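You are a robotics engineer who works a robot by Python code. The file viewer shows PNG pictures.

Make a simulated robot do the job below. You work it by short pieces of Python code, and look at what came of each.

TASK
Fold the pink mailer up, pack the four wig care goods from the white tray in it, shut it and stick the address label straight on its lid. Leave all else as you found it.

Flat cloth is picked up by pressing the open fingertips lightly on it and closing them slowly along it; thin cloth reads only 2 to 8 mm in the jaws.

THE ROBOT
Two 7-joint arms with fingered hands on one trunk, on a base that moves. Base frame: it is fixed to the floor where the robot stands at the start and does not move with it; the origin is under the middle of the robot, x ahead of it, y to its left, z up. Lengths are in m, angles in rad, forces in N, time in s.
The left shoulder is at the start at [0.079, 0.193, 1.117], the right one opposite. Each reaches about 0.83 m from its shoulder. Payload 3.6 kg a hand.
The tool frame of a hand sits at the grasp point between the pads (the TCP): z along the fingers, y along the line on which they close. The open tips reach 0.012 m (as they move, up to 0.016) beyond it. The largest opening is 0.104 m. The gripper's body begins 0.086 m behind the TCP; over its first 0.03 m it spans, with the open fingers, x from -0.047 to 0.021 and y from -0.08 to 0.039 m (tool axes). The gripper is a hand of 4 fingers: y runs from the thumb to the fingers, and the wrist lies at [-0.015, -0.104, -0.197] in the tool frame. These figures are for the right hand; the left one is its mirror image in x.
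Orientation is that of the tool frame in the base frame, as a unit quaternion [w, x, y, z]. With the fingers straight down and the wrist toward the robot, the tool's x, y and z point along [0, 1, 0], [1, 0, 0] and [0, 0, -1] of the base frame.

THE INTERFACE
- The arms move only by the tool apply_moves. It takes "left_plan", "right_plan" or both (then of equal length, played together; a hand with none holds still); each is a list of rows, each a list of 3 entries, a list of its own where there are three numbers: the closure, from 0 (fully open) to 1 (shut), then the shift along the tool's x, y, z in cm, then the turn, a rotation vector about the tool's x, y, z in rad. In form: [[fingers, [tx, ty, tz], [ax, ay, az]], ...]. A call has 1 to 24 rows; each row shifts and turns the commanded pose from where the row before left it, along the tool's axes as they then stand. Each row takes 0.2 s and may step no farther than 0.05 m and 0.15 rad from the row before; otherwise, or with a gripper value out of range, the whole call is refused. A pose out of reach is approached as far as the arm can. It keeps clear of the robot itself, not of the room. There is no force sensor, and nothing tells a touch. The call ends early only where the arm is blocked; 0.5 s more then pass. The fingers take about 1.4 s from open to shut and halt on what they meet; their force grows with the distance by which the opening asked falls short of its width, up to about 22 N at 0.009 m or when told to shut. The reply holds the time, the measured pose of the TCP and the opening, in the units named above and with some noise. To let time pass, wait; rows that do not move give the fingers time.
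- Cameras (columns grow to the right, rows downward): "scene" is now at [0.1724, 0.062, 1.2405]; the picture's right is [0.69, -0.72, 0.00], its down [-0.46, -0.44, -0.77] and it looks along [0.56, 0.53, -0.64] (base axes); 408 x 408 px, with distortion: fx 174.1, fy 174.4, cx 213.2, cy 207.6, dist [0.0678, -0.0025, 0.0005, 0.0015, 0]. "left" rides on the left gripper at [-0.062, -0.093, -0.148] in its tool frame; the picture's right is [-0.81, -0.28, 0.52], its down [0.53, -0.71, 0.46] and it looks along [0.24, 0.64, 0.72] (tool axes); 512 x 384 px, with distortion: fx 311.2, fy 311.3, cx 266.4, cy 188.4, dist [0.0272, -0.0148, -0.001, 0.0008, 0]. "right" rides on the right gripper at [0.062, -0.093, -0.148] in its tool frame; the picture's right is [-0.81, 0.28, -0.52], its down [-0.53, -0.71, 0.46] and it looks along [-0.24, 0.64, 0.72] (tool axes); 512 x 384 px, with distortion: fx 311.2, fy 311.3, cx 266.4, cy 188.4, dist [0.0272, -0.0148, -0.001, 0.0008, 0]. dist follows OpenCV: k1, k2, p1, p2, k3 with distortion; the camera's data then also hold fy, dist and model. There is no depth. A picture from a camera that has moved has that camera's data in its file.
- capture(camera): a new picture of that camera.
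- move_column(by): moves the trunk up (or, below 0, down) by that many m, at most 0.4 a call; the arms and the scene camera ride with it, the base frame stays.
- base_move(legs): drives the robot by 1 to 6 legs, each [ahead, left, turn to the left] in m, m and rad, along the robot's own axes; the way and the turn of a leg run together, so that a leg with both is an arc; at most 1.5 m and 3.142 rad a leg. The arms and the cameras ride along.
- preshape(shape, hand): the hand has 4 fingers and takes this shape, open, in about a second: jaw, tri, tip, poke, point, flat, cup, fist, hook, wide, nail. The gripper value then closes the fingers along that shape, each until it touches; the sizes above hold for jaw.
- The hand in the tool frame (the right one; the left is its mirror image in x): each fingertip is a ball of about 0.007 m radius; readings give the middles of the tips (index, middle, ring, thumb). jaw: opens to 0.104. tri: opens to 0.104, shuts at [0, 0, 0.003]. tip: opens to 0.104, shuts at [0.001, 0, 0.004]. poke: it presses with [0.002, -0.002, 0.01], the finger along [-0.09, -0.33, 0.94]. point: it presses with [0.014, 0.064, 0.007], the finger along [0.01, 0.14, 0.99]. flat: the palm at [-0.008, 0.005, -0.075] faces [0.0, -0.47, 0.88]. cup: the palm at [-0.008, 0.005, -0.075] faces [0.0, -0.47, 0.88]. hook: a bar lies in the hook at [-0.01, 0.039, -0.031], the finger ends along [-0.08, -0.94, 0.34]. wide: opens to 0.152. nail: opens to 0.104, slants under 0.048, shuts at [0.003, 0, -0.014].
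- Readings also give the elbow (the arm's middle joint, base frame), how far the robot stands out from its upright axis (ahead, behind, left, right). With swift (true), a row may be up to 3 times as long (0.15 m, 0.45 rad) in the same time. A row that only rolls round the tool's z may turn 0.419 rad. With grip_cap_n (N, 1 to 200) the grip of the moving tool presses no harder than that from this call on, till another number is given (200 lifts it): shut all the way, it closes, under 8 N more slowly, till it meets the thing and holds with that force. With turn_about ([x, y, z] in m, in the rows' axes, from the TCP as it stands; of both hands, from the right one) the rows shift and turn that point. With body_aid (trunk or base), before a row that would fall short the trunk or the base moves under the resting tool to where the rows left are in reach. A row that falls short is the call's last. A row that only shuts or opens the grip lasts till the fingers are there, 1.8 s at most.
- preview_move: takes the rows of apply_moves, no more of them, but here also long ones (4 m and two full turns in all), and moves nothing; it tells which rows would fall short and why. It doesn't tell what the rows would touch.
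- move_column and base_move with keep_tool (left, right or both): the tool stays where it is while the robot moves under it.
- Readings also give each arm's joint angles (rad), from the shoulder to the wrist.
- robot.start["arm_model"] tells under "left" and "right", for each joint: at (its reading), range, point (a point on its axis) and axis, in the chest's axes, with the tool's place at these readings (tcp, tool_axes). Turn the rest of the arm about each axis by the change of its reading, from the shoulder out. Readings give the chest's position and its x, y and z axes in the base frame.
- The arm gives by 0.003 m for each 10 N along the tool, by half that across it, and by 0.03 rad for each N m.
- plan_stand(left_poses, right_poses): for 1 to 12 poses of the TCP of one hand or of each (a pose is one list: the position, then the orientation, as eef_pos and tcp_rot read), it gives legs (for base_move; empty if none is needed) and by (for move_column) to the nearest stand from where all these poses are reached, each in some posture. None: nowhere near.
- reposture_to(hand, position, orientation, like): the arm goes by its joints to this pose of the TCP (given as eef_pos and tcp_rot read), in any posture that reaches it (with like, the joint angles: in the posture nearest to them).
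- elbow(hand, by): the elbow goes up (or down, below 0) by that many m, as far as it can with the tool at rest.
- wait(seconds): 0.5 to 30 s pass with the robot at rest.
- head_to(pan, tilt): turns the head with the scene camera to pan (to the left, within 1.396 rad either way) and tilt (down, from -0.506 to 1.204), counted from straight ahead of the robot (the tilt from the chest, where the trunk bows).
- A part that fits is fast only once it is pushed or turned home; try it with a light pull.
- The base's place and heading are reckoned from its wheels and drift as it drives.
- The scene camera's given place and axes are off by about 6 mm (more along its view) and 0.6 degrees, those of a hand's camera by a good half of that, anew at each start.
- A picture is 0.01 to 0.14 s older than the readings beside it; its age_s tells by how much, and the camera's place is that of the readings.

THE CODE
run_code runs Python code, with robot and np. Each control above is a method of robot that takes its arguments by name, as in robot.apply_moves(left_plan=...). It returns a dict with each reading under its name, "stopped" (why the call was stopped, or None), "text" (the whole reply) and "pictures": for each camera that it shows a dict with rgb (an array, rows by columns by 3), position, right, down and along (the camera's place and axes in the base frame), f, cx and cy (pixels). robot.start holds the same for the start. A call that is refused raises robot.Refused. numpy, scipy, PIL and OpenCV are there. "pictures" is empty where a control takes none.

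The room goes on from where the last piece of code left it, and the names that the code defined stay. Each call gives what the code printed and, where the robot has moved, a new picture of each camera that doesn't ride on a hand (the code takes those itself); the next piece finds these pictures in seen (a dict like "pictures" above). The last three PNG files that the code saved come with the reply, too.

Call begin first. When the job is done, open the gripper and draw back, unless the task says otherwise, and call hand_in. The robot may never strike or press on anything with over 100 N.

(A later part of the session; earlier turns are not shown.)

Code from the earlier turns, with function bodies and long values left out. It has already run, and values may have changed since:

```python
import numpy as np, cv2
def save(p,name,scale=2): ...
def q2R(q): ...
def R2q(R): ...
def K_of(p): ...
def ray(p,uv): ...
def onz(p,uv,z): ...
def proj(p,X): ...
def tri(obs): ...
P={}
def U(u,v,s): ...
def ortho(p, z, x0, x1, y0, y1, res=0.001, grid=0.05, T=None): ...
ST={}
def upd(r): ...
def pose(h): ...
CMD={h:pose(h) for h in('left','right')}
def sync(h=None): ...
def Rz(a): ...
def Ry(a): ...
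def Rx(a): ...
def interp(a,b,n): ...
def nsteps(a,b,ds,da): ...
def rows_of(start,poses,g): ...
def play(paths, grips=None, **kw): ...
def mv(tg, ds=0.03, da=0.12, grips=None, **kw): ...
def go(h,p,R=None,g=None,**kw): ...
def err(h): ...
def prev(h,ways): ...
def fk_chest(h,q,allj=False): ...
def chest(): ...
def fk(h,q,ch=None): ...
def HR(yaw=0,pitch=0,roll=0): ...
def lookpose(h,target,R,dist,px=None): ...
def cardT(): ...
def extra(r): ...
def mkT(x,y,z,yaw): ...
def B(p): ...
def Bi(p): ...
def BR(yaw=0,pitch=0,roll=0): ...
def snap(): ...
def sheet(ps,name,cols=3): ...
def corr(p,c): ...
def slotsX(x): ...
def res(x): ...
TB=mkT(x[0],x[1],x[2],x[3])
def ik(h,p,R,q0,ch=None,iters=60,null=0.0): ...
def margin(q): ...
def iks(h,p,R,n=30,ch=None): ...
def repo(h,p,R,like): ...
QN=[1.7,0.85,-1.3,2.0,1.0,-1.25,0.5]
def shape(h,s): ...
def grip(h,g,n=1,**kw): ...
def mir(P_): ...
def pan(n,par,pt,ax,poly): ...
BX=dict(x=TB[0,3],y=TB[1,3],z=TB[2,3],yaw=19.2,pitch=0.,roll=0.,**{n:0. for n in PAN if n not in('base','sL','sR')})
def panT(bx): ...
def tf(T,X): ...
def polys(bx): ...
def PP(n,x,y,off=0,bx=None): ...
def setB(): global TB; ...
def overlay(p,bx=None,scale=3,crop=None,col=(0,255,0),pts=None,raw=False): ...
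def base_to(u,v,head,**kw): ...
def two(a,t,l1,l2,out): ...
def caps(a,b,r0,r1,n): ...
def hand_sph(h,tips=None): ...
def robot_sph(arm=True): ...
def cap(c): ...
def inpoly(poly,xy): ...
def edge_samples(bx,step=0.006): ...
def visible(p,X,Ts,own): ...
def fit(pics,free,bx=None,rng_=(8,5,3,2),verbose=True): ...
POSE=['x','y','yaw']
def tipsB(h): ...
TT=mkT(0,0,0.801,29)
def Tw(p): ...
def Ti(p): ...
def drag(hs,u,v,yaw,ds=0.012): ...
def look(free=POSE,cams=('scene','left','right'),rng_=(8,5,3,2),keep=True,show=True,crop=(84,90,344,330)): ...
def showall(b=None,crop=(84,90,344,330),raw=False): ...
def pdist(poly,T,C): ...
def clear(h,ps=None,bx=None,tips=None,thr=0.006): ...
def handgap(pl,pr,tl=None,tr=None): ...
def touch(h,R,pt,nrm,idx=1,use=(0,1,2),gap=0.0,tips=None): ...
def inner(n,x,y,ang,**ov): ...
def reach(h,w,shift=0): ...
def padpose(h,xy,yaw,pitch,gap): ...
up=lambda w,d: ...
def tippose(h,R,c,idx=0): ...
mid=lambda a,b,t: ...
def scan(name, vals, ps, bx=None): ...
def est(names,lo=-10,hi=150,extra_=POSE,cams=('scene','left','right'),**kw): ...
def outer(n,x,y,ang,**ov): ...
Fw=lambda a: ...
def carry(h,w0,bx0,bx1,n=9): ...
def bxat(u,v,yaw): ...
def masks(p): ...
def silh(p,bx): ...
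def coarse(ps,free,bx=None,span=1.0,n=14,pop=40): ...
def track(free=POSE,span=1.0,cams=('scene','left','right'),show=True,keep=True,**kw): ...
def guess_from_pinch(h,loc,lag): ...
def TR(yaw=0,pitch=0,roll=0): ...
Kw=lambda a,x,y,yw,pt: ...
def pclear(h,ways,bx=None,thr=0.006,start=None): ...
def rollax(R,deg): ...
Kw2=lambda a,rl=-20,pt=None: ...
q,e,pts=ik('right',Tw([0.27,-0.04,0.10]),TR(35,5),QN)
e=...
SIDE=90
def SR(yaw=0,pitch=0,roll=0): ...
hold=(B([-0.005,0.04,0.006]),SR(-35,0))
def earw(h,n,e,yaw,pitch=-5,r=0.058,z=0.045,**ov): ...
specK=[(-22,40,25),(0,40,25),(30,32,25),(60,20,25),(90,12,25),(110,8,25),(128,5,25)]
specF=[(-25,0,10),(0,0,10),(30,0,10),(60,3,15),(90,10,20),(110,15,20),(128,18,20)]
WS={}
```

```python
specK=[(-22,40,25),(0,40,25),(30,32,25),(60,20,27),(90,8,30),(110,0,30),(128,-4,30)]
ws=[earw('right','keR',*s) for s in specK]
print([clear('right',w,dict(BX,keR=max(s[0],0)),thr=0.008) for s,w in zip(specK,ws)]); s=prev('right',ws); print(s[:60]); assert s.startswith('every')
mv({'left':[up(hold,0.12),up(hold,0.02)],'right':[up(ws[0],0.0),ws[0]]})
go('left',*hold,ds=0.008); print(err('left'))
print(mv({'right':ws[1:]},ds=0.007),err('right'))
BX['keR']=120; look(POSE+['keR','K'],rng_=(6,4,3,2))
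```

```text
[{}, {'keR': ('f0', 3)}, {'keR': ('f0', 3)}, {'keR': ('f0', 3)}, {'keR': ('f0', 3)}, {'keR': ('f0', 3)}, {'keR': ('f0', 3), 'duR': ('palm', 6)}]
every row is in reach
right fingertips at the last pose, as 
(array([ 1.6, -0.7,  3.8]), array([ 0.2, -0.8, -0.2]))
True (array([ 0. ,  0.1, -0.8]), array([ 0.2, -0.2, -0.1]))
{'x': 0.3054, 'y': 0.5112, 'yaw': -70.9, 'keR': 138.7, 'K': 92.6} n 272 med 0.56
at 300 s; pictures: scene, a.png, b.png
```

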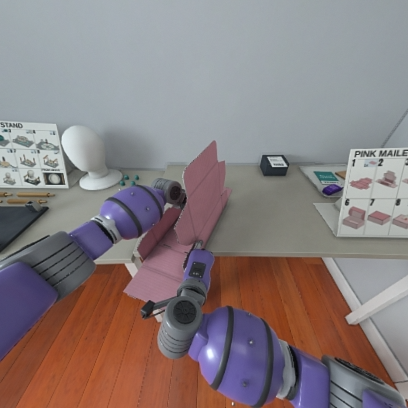

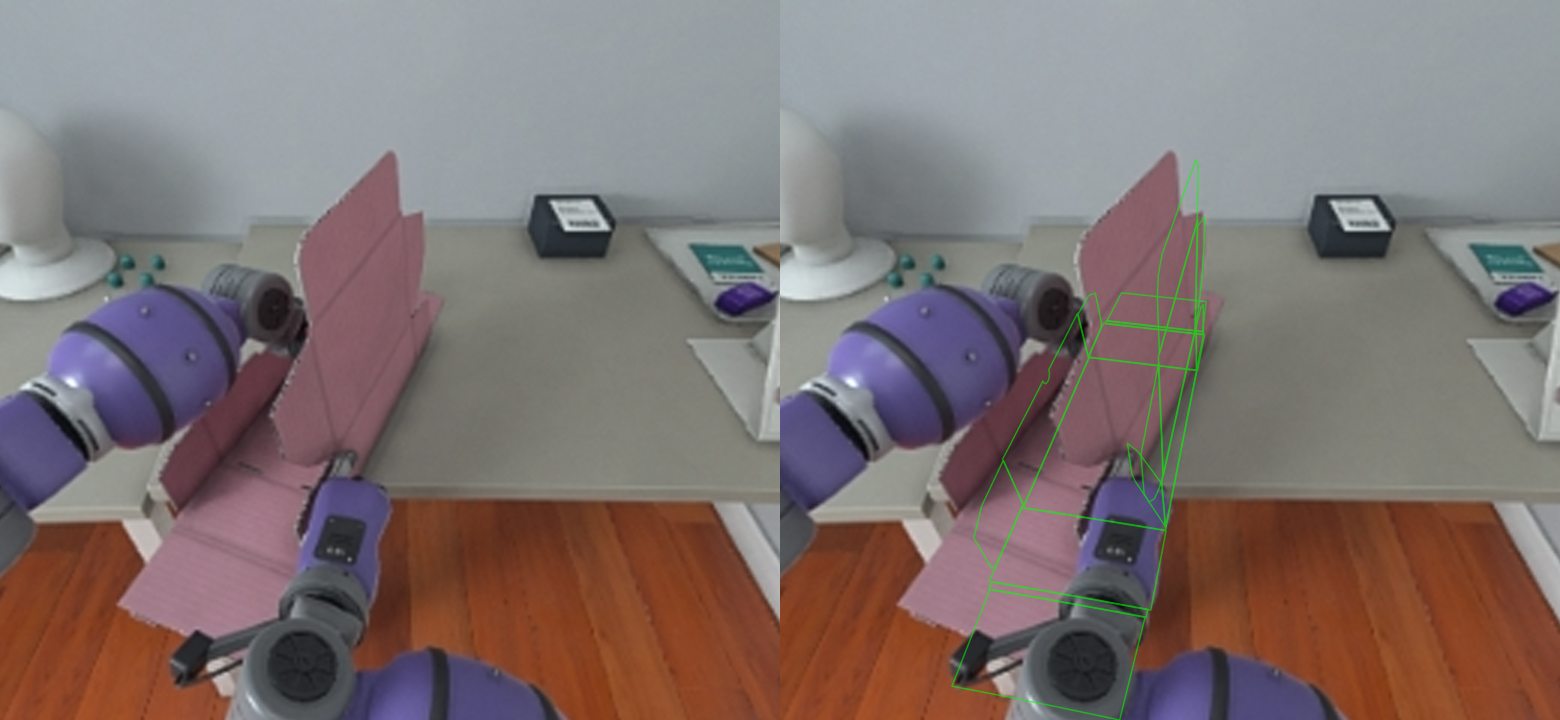

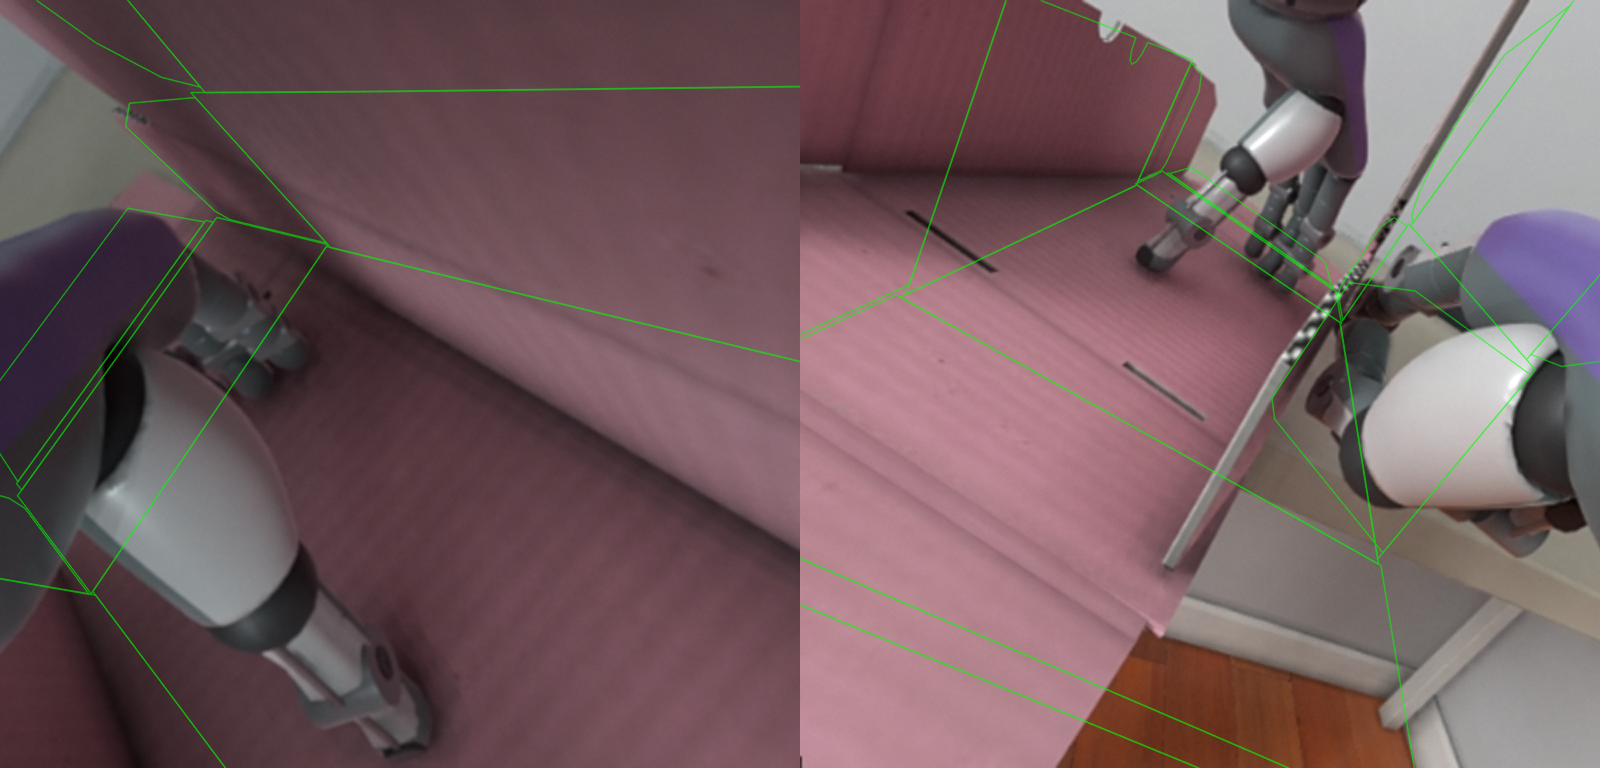

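```python
mv({'right':[(CMD['right'][0]+TT[:3,:3]@[-0.02,-0.05,0],None),(CMD['right'][0]+TT[:3,:3]@[-0.06,-0.16,0.0],TR(25,20))]},ds=0.012)
go('left',*up(CMD['left'],0.12),ds=0.02)
BX.update(yaw=-80,keR=0,K=86,x=0.31,y=0.53)
track(POSE,1.0,show=False); look(POSE+['F','K','lid','keR'],rng_=(6,4,3,2)); print(Ti(B([0,0,0])),BX['yaw']-29)
```

```text
{'x': 0.3268, 'y': 0.547, 'yaw': -81.5} n 659 med 0.47
{'x': 0.327, 'y': 0.5472, 'yaw': -81.6, 'F': 87.0, 'K': 86.3, 'lid': -3.1, 'keR': -0.1} n 653 med 0.42
[0.5512705  0.32004431 0.0027    ] -110.59230600107894
at 311 s; pictures: scene, a.png, b.png
```

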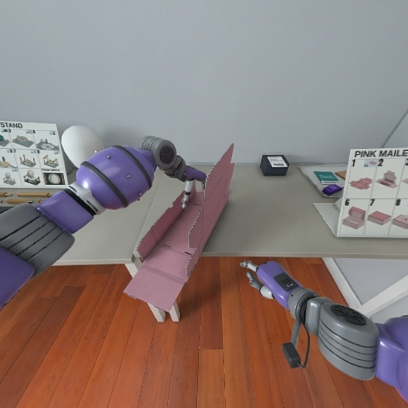

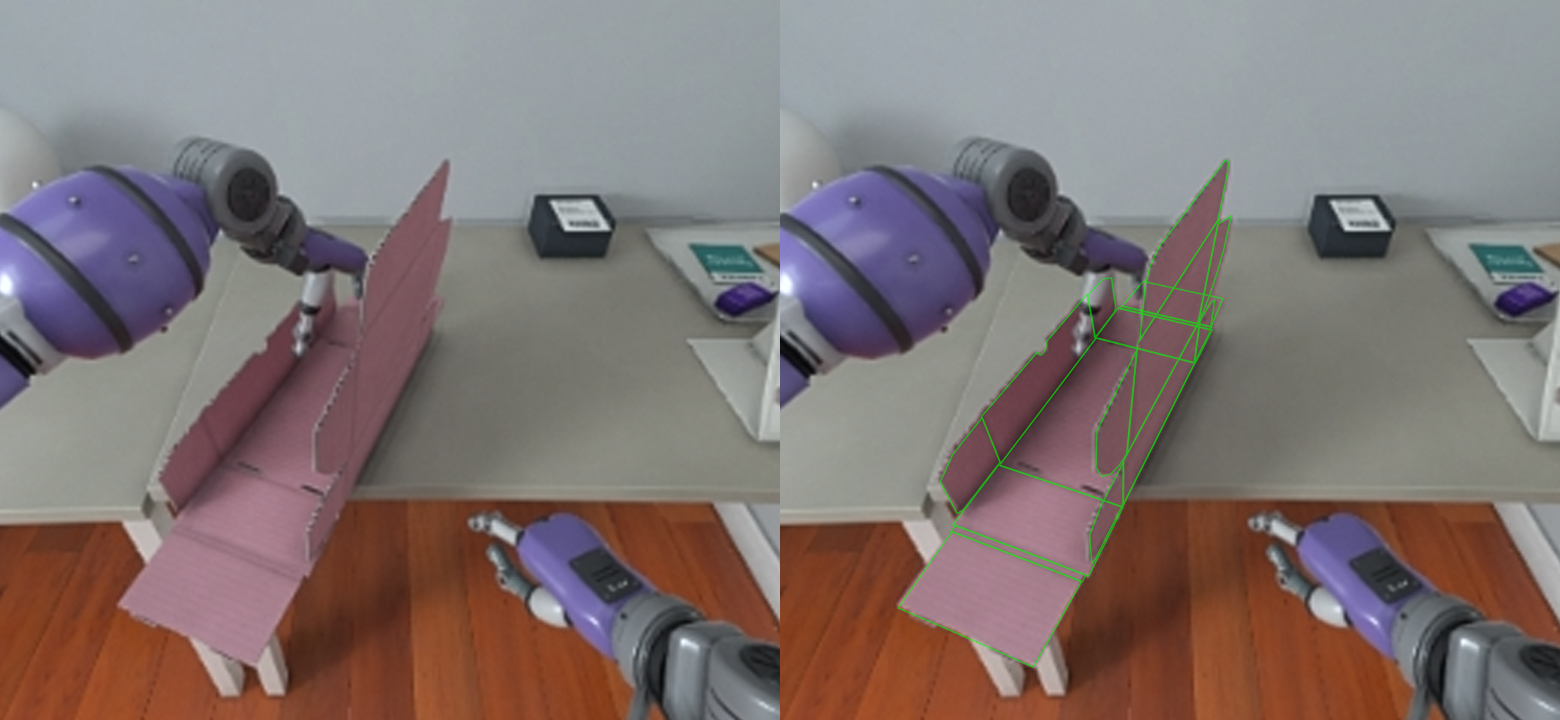

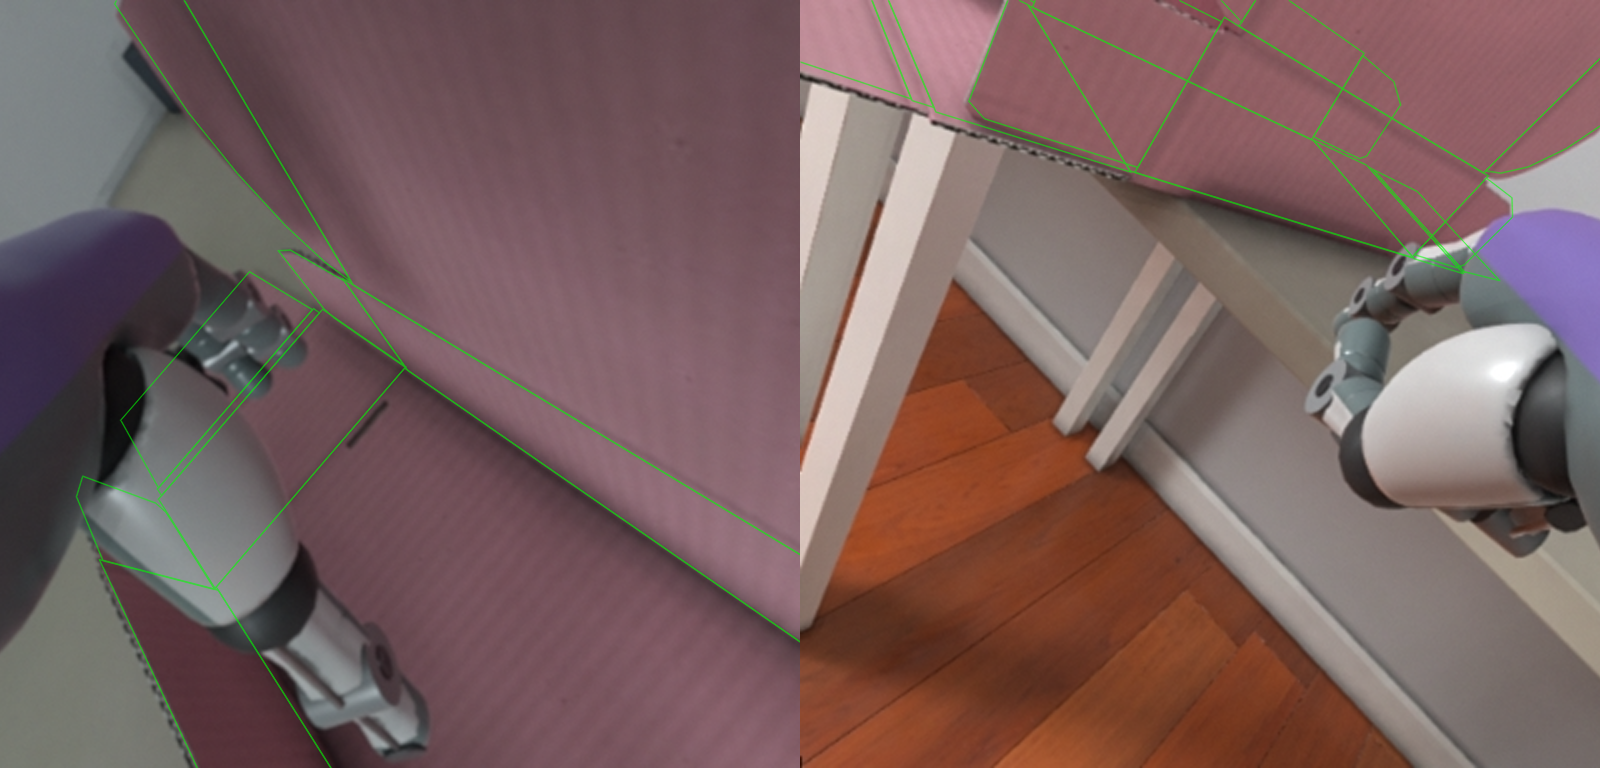

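```python
go('right',Tw([0.25,-0.08,0.10]),TR(35,10))
go('left',*up(CMD['left'],0.02))
base_to(-0.04,0.27,29)
grip('left',0.5)
look(POSE,rng_=(6,4,3,2),show=False)
pin=(PP('F',-0.079-0.052,-0.06,-0.0015),BR(0,0))
bx1=bxat(0.555,0.27,-84); path=carry('left',up(pin,0.004),BX,bx1,4)
print(pclear('left',[up(pin,0.11),pin],thr=0.01),[reach('left',w) for w in [pin]+path]); print(prev('left',[up(pin,0.11),pin]+path))
```

```text
None [] [-0.03743532  0.26702921  0.        ] 29.163551772158904
{'x': 0.3291, 'y': 0.5491, 'yaw': -81.5} n 752 med 0.52
{} [0.568, 0.545, 0.523, 0.501, 0.481]
every row is in reach
left fingertips at the last pose, as now bent (base frame): [[0.271, 0.51, 0.854], [0.285, 0.519, 0.854], [0.298, 0.528, 0.858], [0.237, 0.568, 0.855]]
at 319 s; pictures: scene
```

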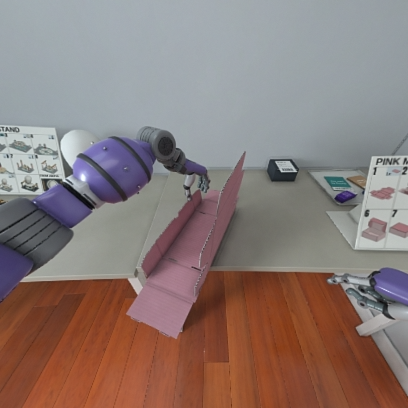

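```python
def reorient(h,pin,bx1,lift=0.003,n=5,release=True):
    mv({h:[up(pin,0.11)]}); mv({h:[pin]},ds=0.015); grip(h,1.0)
    path=carry(h,up(pin,lift),BX,bx1,n); ok=mv({h:[up(pin,lift)]+path},ds=0.008,da=0.05)
    BX.update({k:bx1[k] for k in('x','y','yaw')}); setB()
    if release: letgo(h,lift)
    return ok
def letgo(h,lift=0.003):
    go(h,*up(CMD[h],-lift),ds=0.003); grip(h,0.5); go(h,*up(CMD[h],0.10))
reorient('left',pin,bx1); grip('left',0.0)
track(POSE,0.7,show=False); look(POSE+['F','K','lid'],rng_=(4,3,2)); print(Ti(B([0,0,0])),BX['yaw']-29)
hold=(B([0.008,-0.05,0.004]),BR(0,0))
print(reach('left',hold),clear('left',up(hold,0.007),thr=0.02),pclear('left',[up(hold,0.12),up(hold,0.012)],thr=0.01))
specK=[(-22,40,25),(0,40,25),(30,32,25),(60,20,27),(90,8,30),(110,0,30),(128,-4,30)]
ws=[earw('right','keR',*s,z=0.038) for s in specK]
for s,w in zip(specK,ws): print(s[0],reach('right',w),clear('right',w,dict(BX,keR=max(s[0],0)),thr=0.012),handgap(hold,w),clear('left',up(hold,0.007),dict(BX,keR=max(s[0],0))))
print(prev('right',ws)); print(prev('left',[up(hold,0.12),hold]))
```

```text
{'x': 0.3532, 'y': 0.5139, 'yaw': -51.3} n 894 med 0.66
{'x': 0.3519, 'y': 0.5141, 'yaw': -51.1, 'F': 84.8, 'K': 82.7, 'lid': 0.8} n 902 med 0.55
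[0.5569908  0.27899986 0.0027    ] -80.14376976178926
0.521 {'base': ('f1', 0), 'K': ('f1', 5), 'table': ('f1', 3)} {'K': ('f1', 6, 1), 'base': ('f1', 5, 1), 'table': ('f1', 8, 1)}
-22 0.375 {} ('f0', 'f0', 109) {'base': ('f1', 0), 'K': ('f1', 5), 'table': ('f1', 3)}
0 0.359 {'keR': ('f0', 3)} ('f0', 'f0', 109) {'base': ('f1', 0), 'K': ('f1', 5), 'table': ('f1', 3)}
30 0.323 {'keR': ('f0', 3)} ('f0', 'f0', 102) {'base': ('f1', 0), 'K': ('f1', 5), 'table': ('f1', 3)}
60 0.305 {'keR': ('f0', 3)} ('f0', 'f0', 85) {'base': ('f1', 0), 'K': ('f1', 5), 'table': ('f1', 3)}
90 0.315 {'keR': ('f0', 3)} ('palm', 'f0', 60) {'base': ('f1', 0), 'K': ('f1', 5), 'table': ('f1', 3)}
110 0.327 {'keR': ('f0', 3)} ('f0', 'f0', 42) {'base': ('f1', 0), 'K': ('f1', 5), 'table': ('f1', 3)}
128 0.339 {'keR': ('f0', 3), 'duR': ('palm', 8)} ('f0', 'f0', 26) {'base': ('f1', 0), 'K': ('f1', 5), 'table': ('f1', 3)}
every row is in reach
right fingertips at the last pose, as now bent (base frame): [[0.298, 0.43, 0.847], [0.239, 0.359, 0.863], [0.243, 0.344, 0.866], [0.263, 0.41, 0.855]]
every row is in reach
left fingertips at the last pose, as now bent (base frame): [[0.349, 0.428, 0.803], [0.363, 0.438, 0.802], [0.376, 0.449, 0.806], [0.28, 0.523, 0.804]]
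at 335 s; pictures: scene, a.png, b.png
```

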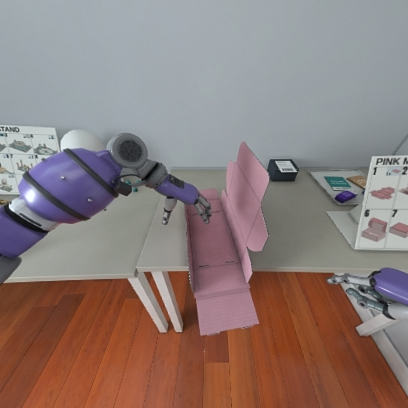

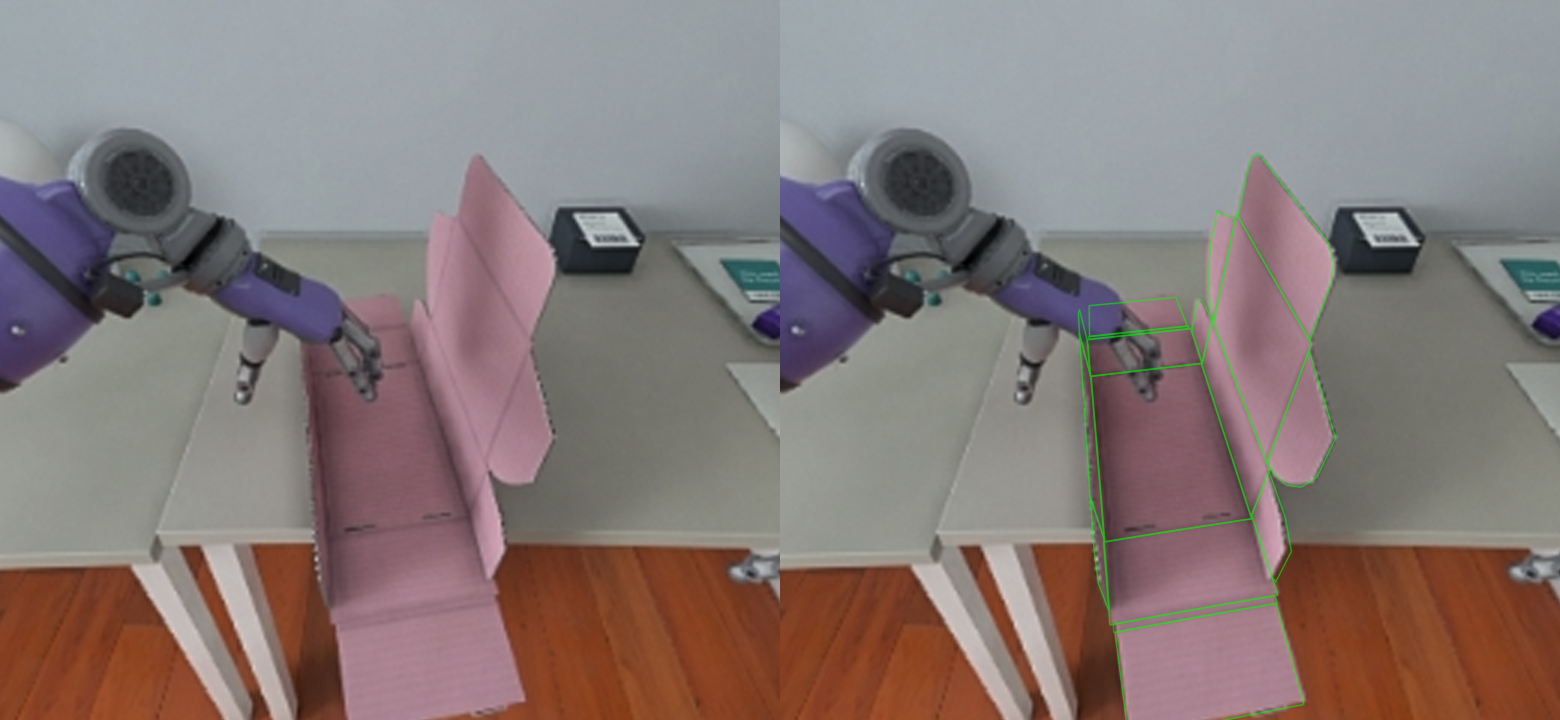

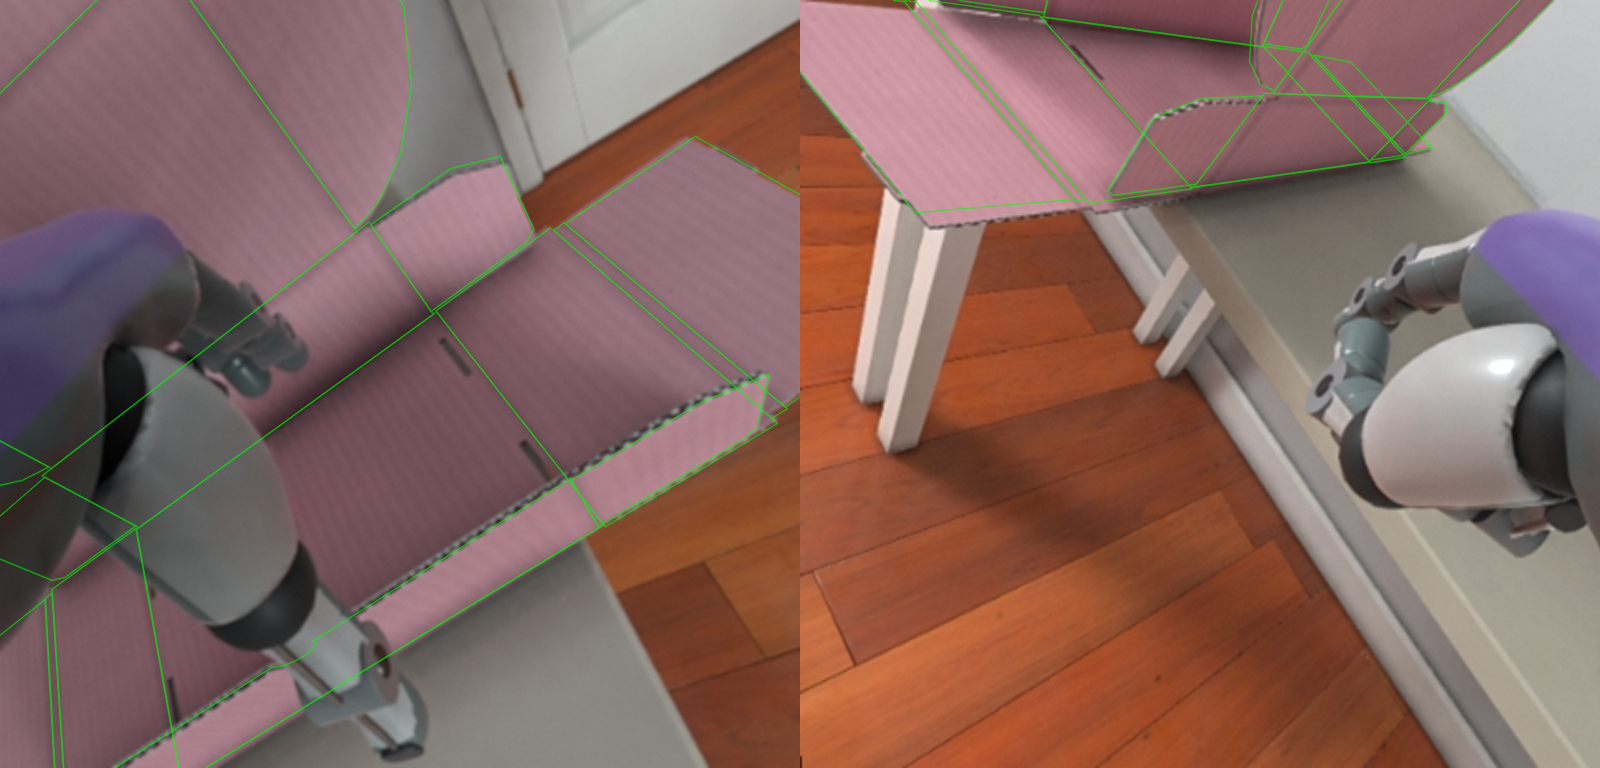

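```python
hold=(B([0.009,-0.052,0.004]),BR(0,0))
mv({'left':[up(hold,0.12),(hold[0]+TB[:3,:3]@[-0.004,0,0.03],hold[1]),up(hold,0.012)],'right':[ws[0]]*3})
go('left',*hold,ds=0.006); print(err('left'))
ke=lambda e:earw('right','keR',e,np.interp(e,[0,30,60,90,110,128],[40,32,20,8,0,-4]),np.interp(e,[30,90],[25,30]),z=0.038)
print(mv({'right':[ke(e) for e in(0,15,30,48)]},ds=0.005),err('right'),err('left'))
BX['keR']=35; track(POSE+['keR','K'],0.5)
```

```text
(array([0.5, 0.7, 6.2]), array([-0.8, -1.1, -0.2]))
True (array([-1.6, -0.7, -0.5]), array([ 0.1,  0.3, -0.3])) (array([-0.1,  2. ,  7. ]), array([-0.8, -1.1, -0.2]))
{'x': 0.3536, 'y': 0.5121, 'yaw': -50.6, 'keR': 24.2, 'K': 83.5} n 567 med 0.5
at 345 s; pictures: scene, a.png, b.png
```

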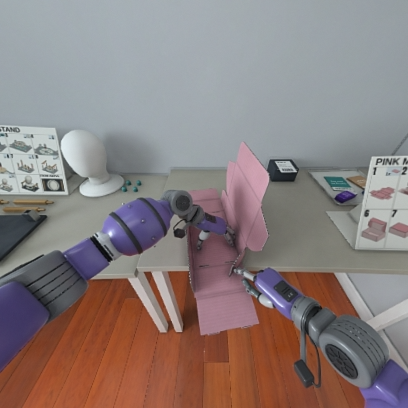

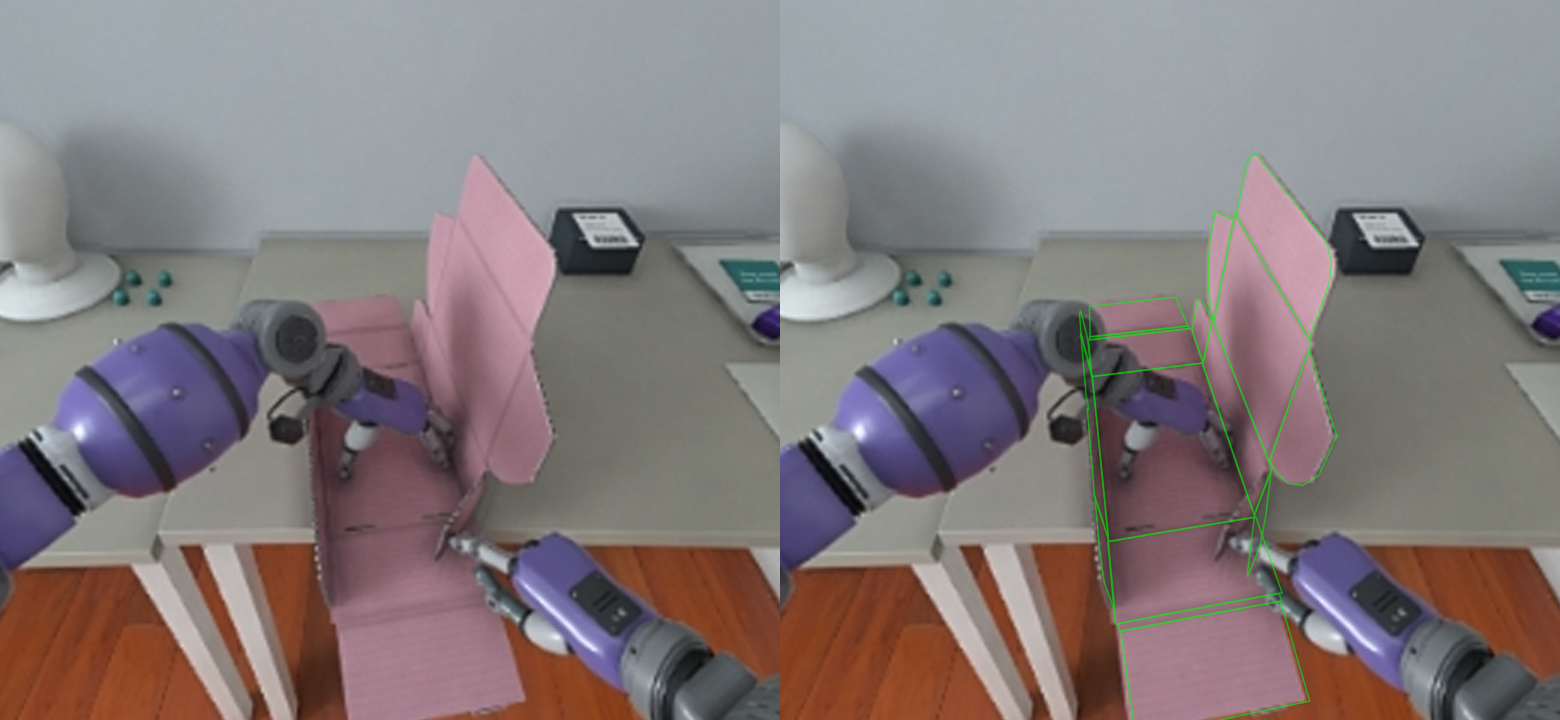

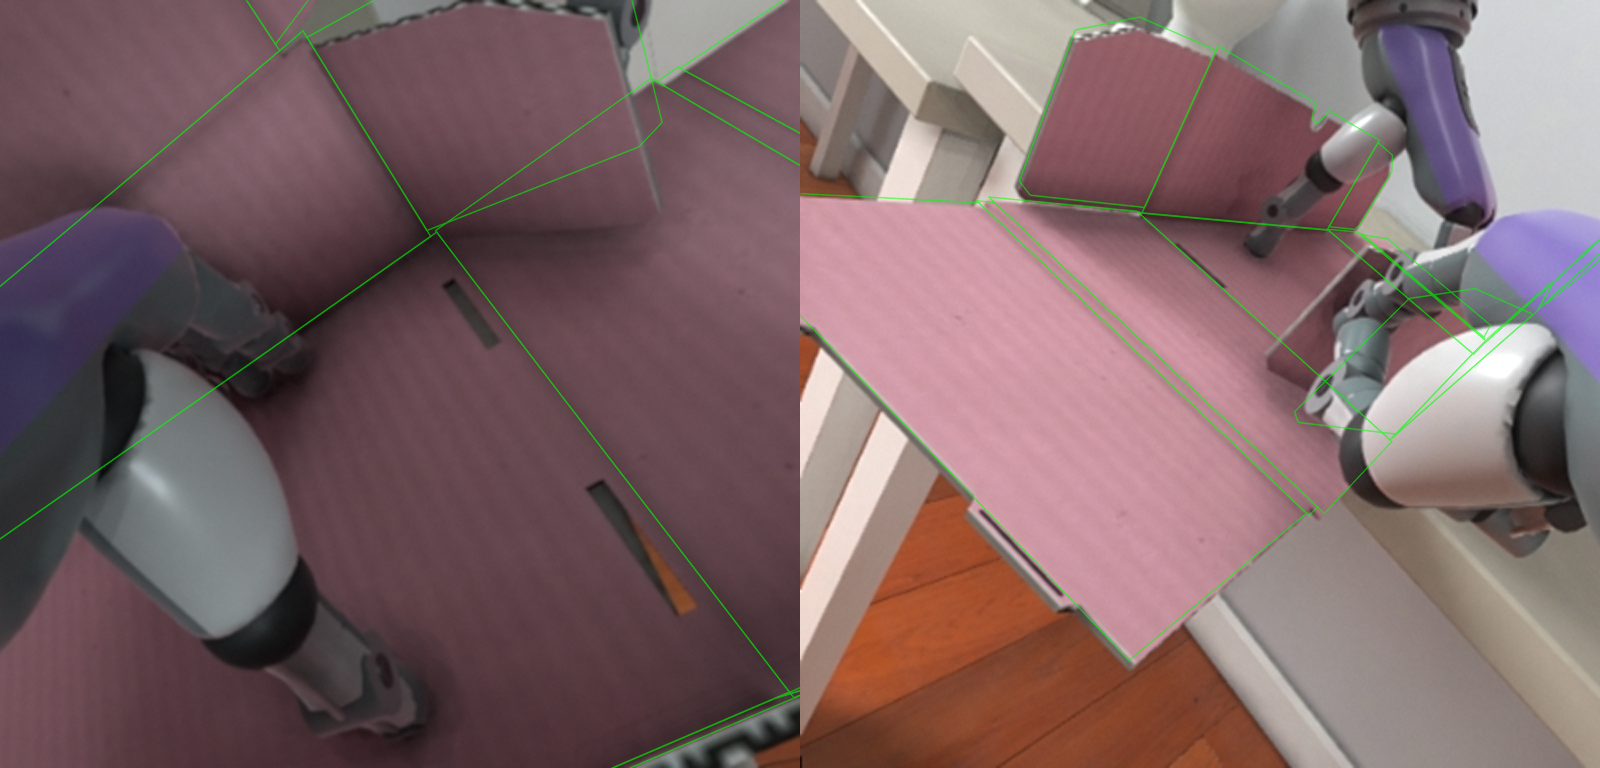

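```python
print(mv({'right':[ke(e) for e in(60,75,90,105,118,127)]},ds=0.006),err('right'),err('left'))
est(['keR'],100,135,extra_=[])
print(mv({'right':[ke(e) for e in(110,90,70,50)]},ds=0.012))
est(['keR'],65,115,extra_=POSE+['K'])
```

```text
True (array([-0.8,  0.2,  0.6]), array([0.2, 0. , 0.2])) (array([0.2, 1.5, 7.1]), array([-0.7, -1. , -0.2]))
{'keR': 122.7} n 461 med 0.75
True
{'x': 0.3534, 'y': 0.5128, 'yaw': -50.9, 'K': 80.0, 'keR': 91.4} n 604 med 0.44
at 356 s; pictures: scene, a.png, b.png
```

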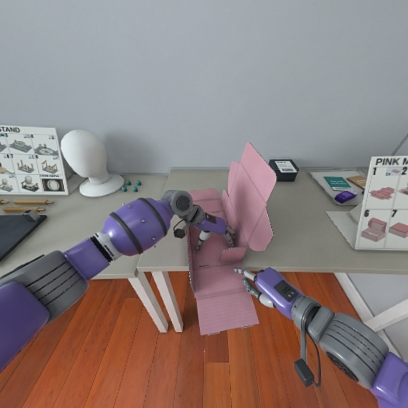

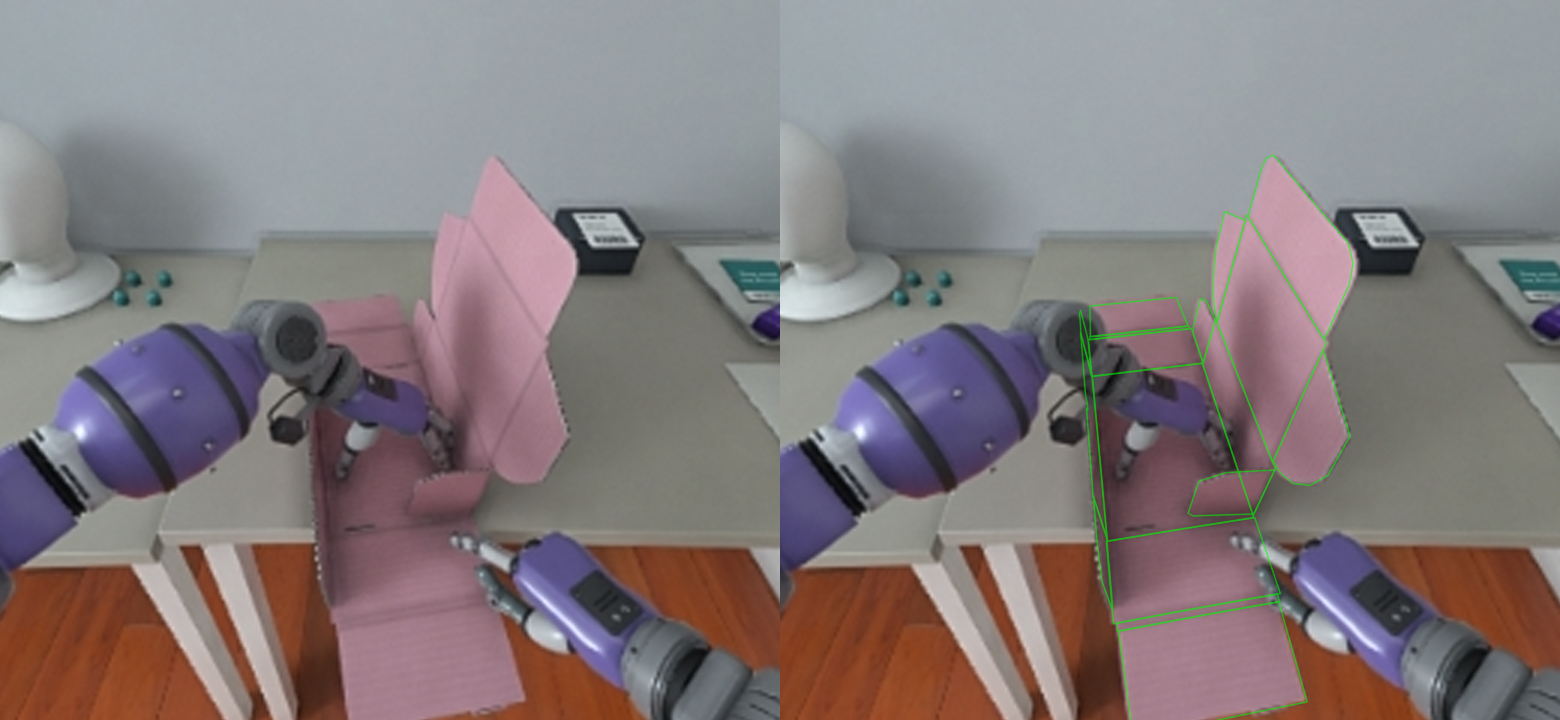

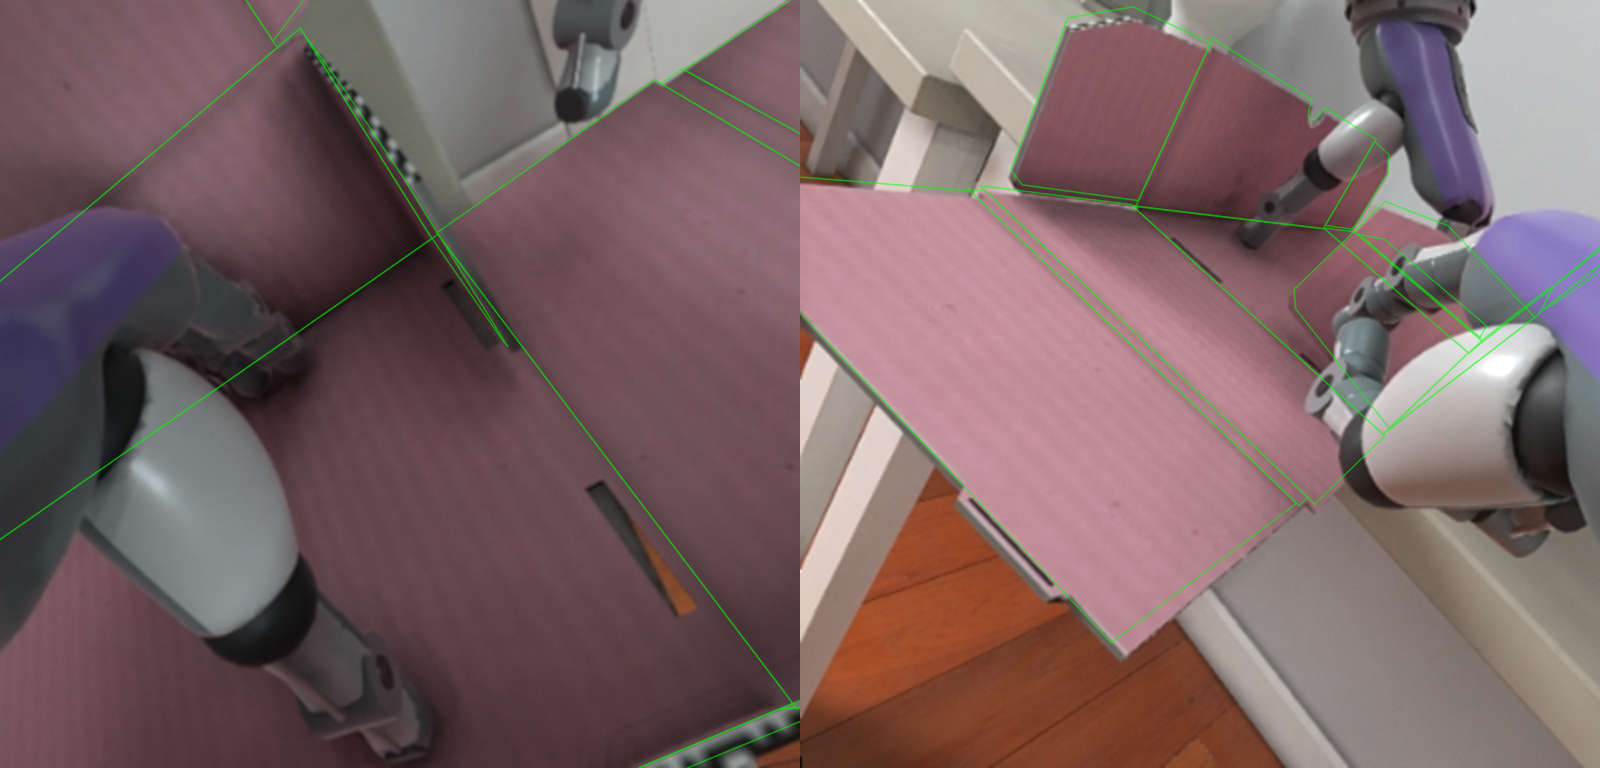

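```python
BX['keR']=90
hold=(B([-0.010,-0.045,0.004]),BR(0,0))
fe=lambda e:earw('right','feR',e,np.interp(e,[0,30,60,90,110,128],[-3,-3,0,8,14,18]),np.interp(e,[0,30,90],[10,12,22]),z=0.042)
es=(-25,0,30,60,90,110,127); ws=[fe(e) for e in es]
for e,w in zip(es,ws): print(e,reach('right',w),clear('right',w,dict(BX,feR=max(e,0)),thr=0.012),handgap(hold,w),clear('left',up(hold,0.007),dict(BX,feR=max(e,0))))
back=lambda w,d:(w[0]+TB[:3,:3]@[0,-d,0],w[1])
app=[back(CMD['right'],0.05),back(ws[0],0.06),ws[0]]
print(pclear('right',app,thr=0.012),[reach('right',w) for w in app])
print(prev('right',app+ws))
```

```text
-25 0.328 {} ('cam', 'f0', 72) {'base': ('f1', 1), 'F': ('th', 3), 'table': ('f1', 4)}
0 0.308 {'feR': ('f0', 0)} ('cam', 'f0', 79) {'base': ('f1', 1), 'F': ('th', 3), 'table': ('f1', 4)}
30 0.293 {'feR': ('f0', 3)} ('cam', 'f0', 86) {'base': ('f1', 1), 'F': ('th', 3), 'table': ('f1', 4)}
60 0.291 {'feR': ('f0', 3)} ('cam', 'f0', 90) {'base': ('f1', 1), 'F': ('th', 3), 'table': ('f1', 4)}
90 0.305 {'feR': ('f0', 3)} ('th', 'f0', 71) {'base': ('f1', 1), 'F': ('th', 3), 'table': ('f1', 4)}
110 0.32 {'feR': ('f0', 3)} ('th', 'f0', 52) {'base': ('f1', 1), 'F': ('th', 3), 'table': ('f1', 4)}
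127 0.336 {'feR': ('f0', 3), 'keR': ('f2', 10)} ('th', 'f0', 36) {'base': ('f1', 1), 'F': ('th', 3), 'table': ('f1', 4)}
{} [0.285, 0.299, 0.328]
every row is in reach
right fingertips at the last pose, as now bent (base frame): [[0.26, 0.476, 0.849], [0.233, 0.39, 0.876], [0.243, 0.378, 0.88], [0.235, 0.445, 0.862]]
at 356 s; pictures: scene
```

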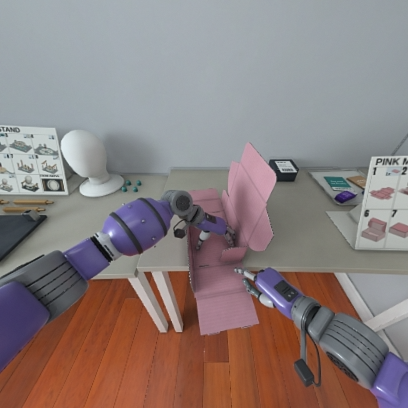

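```python
mv({'left':[up(CMD['left'],0.016),up(hold,0.016),hold]},ds=0.008); print(err('left'))
print(mv({'right':app},ds=0.025))
print(mv({'right':[fe(e) for e in(0,15,30,45,60,75,90,105,118,127)]},ds=0.006),err('right'),err('left'))
BX['feR']=120; est(['feR'],100,135,extra_=[])
print(mv({'right':[fe(e) for e in(110,90,70,50)]},ds=0.012))
est(['feR'],65,115,extra_=POSE+['F','K','keR'])
```

```text
(array([-0.5,  1.5,  6.2]), array([-0.7, -0.8, -0.1]))
True
True (array([-0.6, -0.4,  1.1]), array([0. , 0.1, 0.1])) (array([ 1. , -0.5,  7.4]), array([-0.7, -1.1,  0. ]))
{'feR': 113.4} n 462 med 0.5
True
{'x': 0.3509, 'y': 0.5134, 'yaw': -50.4, 'F': 84.0, 'K': 79.6, 'keR': 92.8, 'feR': 94.7} n 725 med 0.42
at 375 s; pictures: scene, a.png, b.png
```

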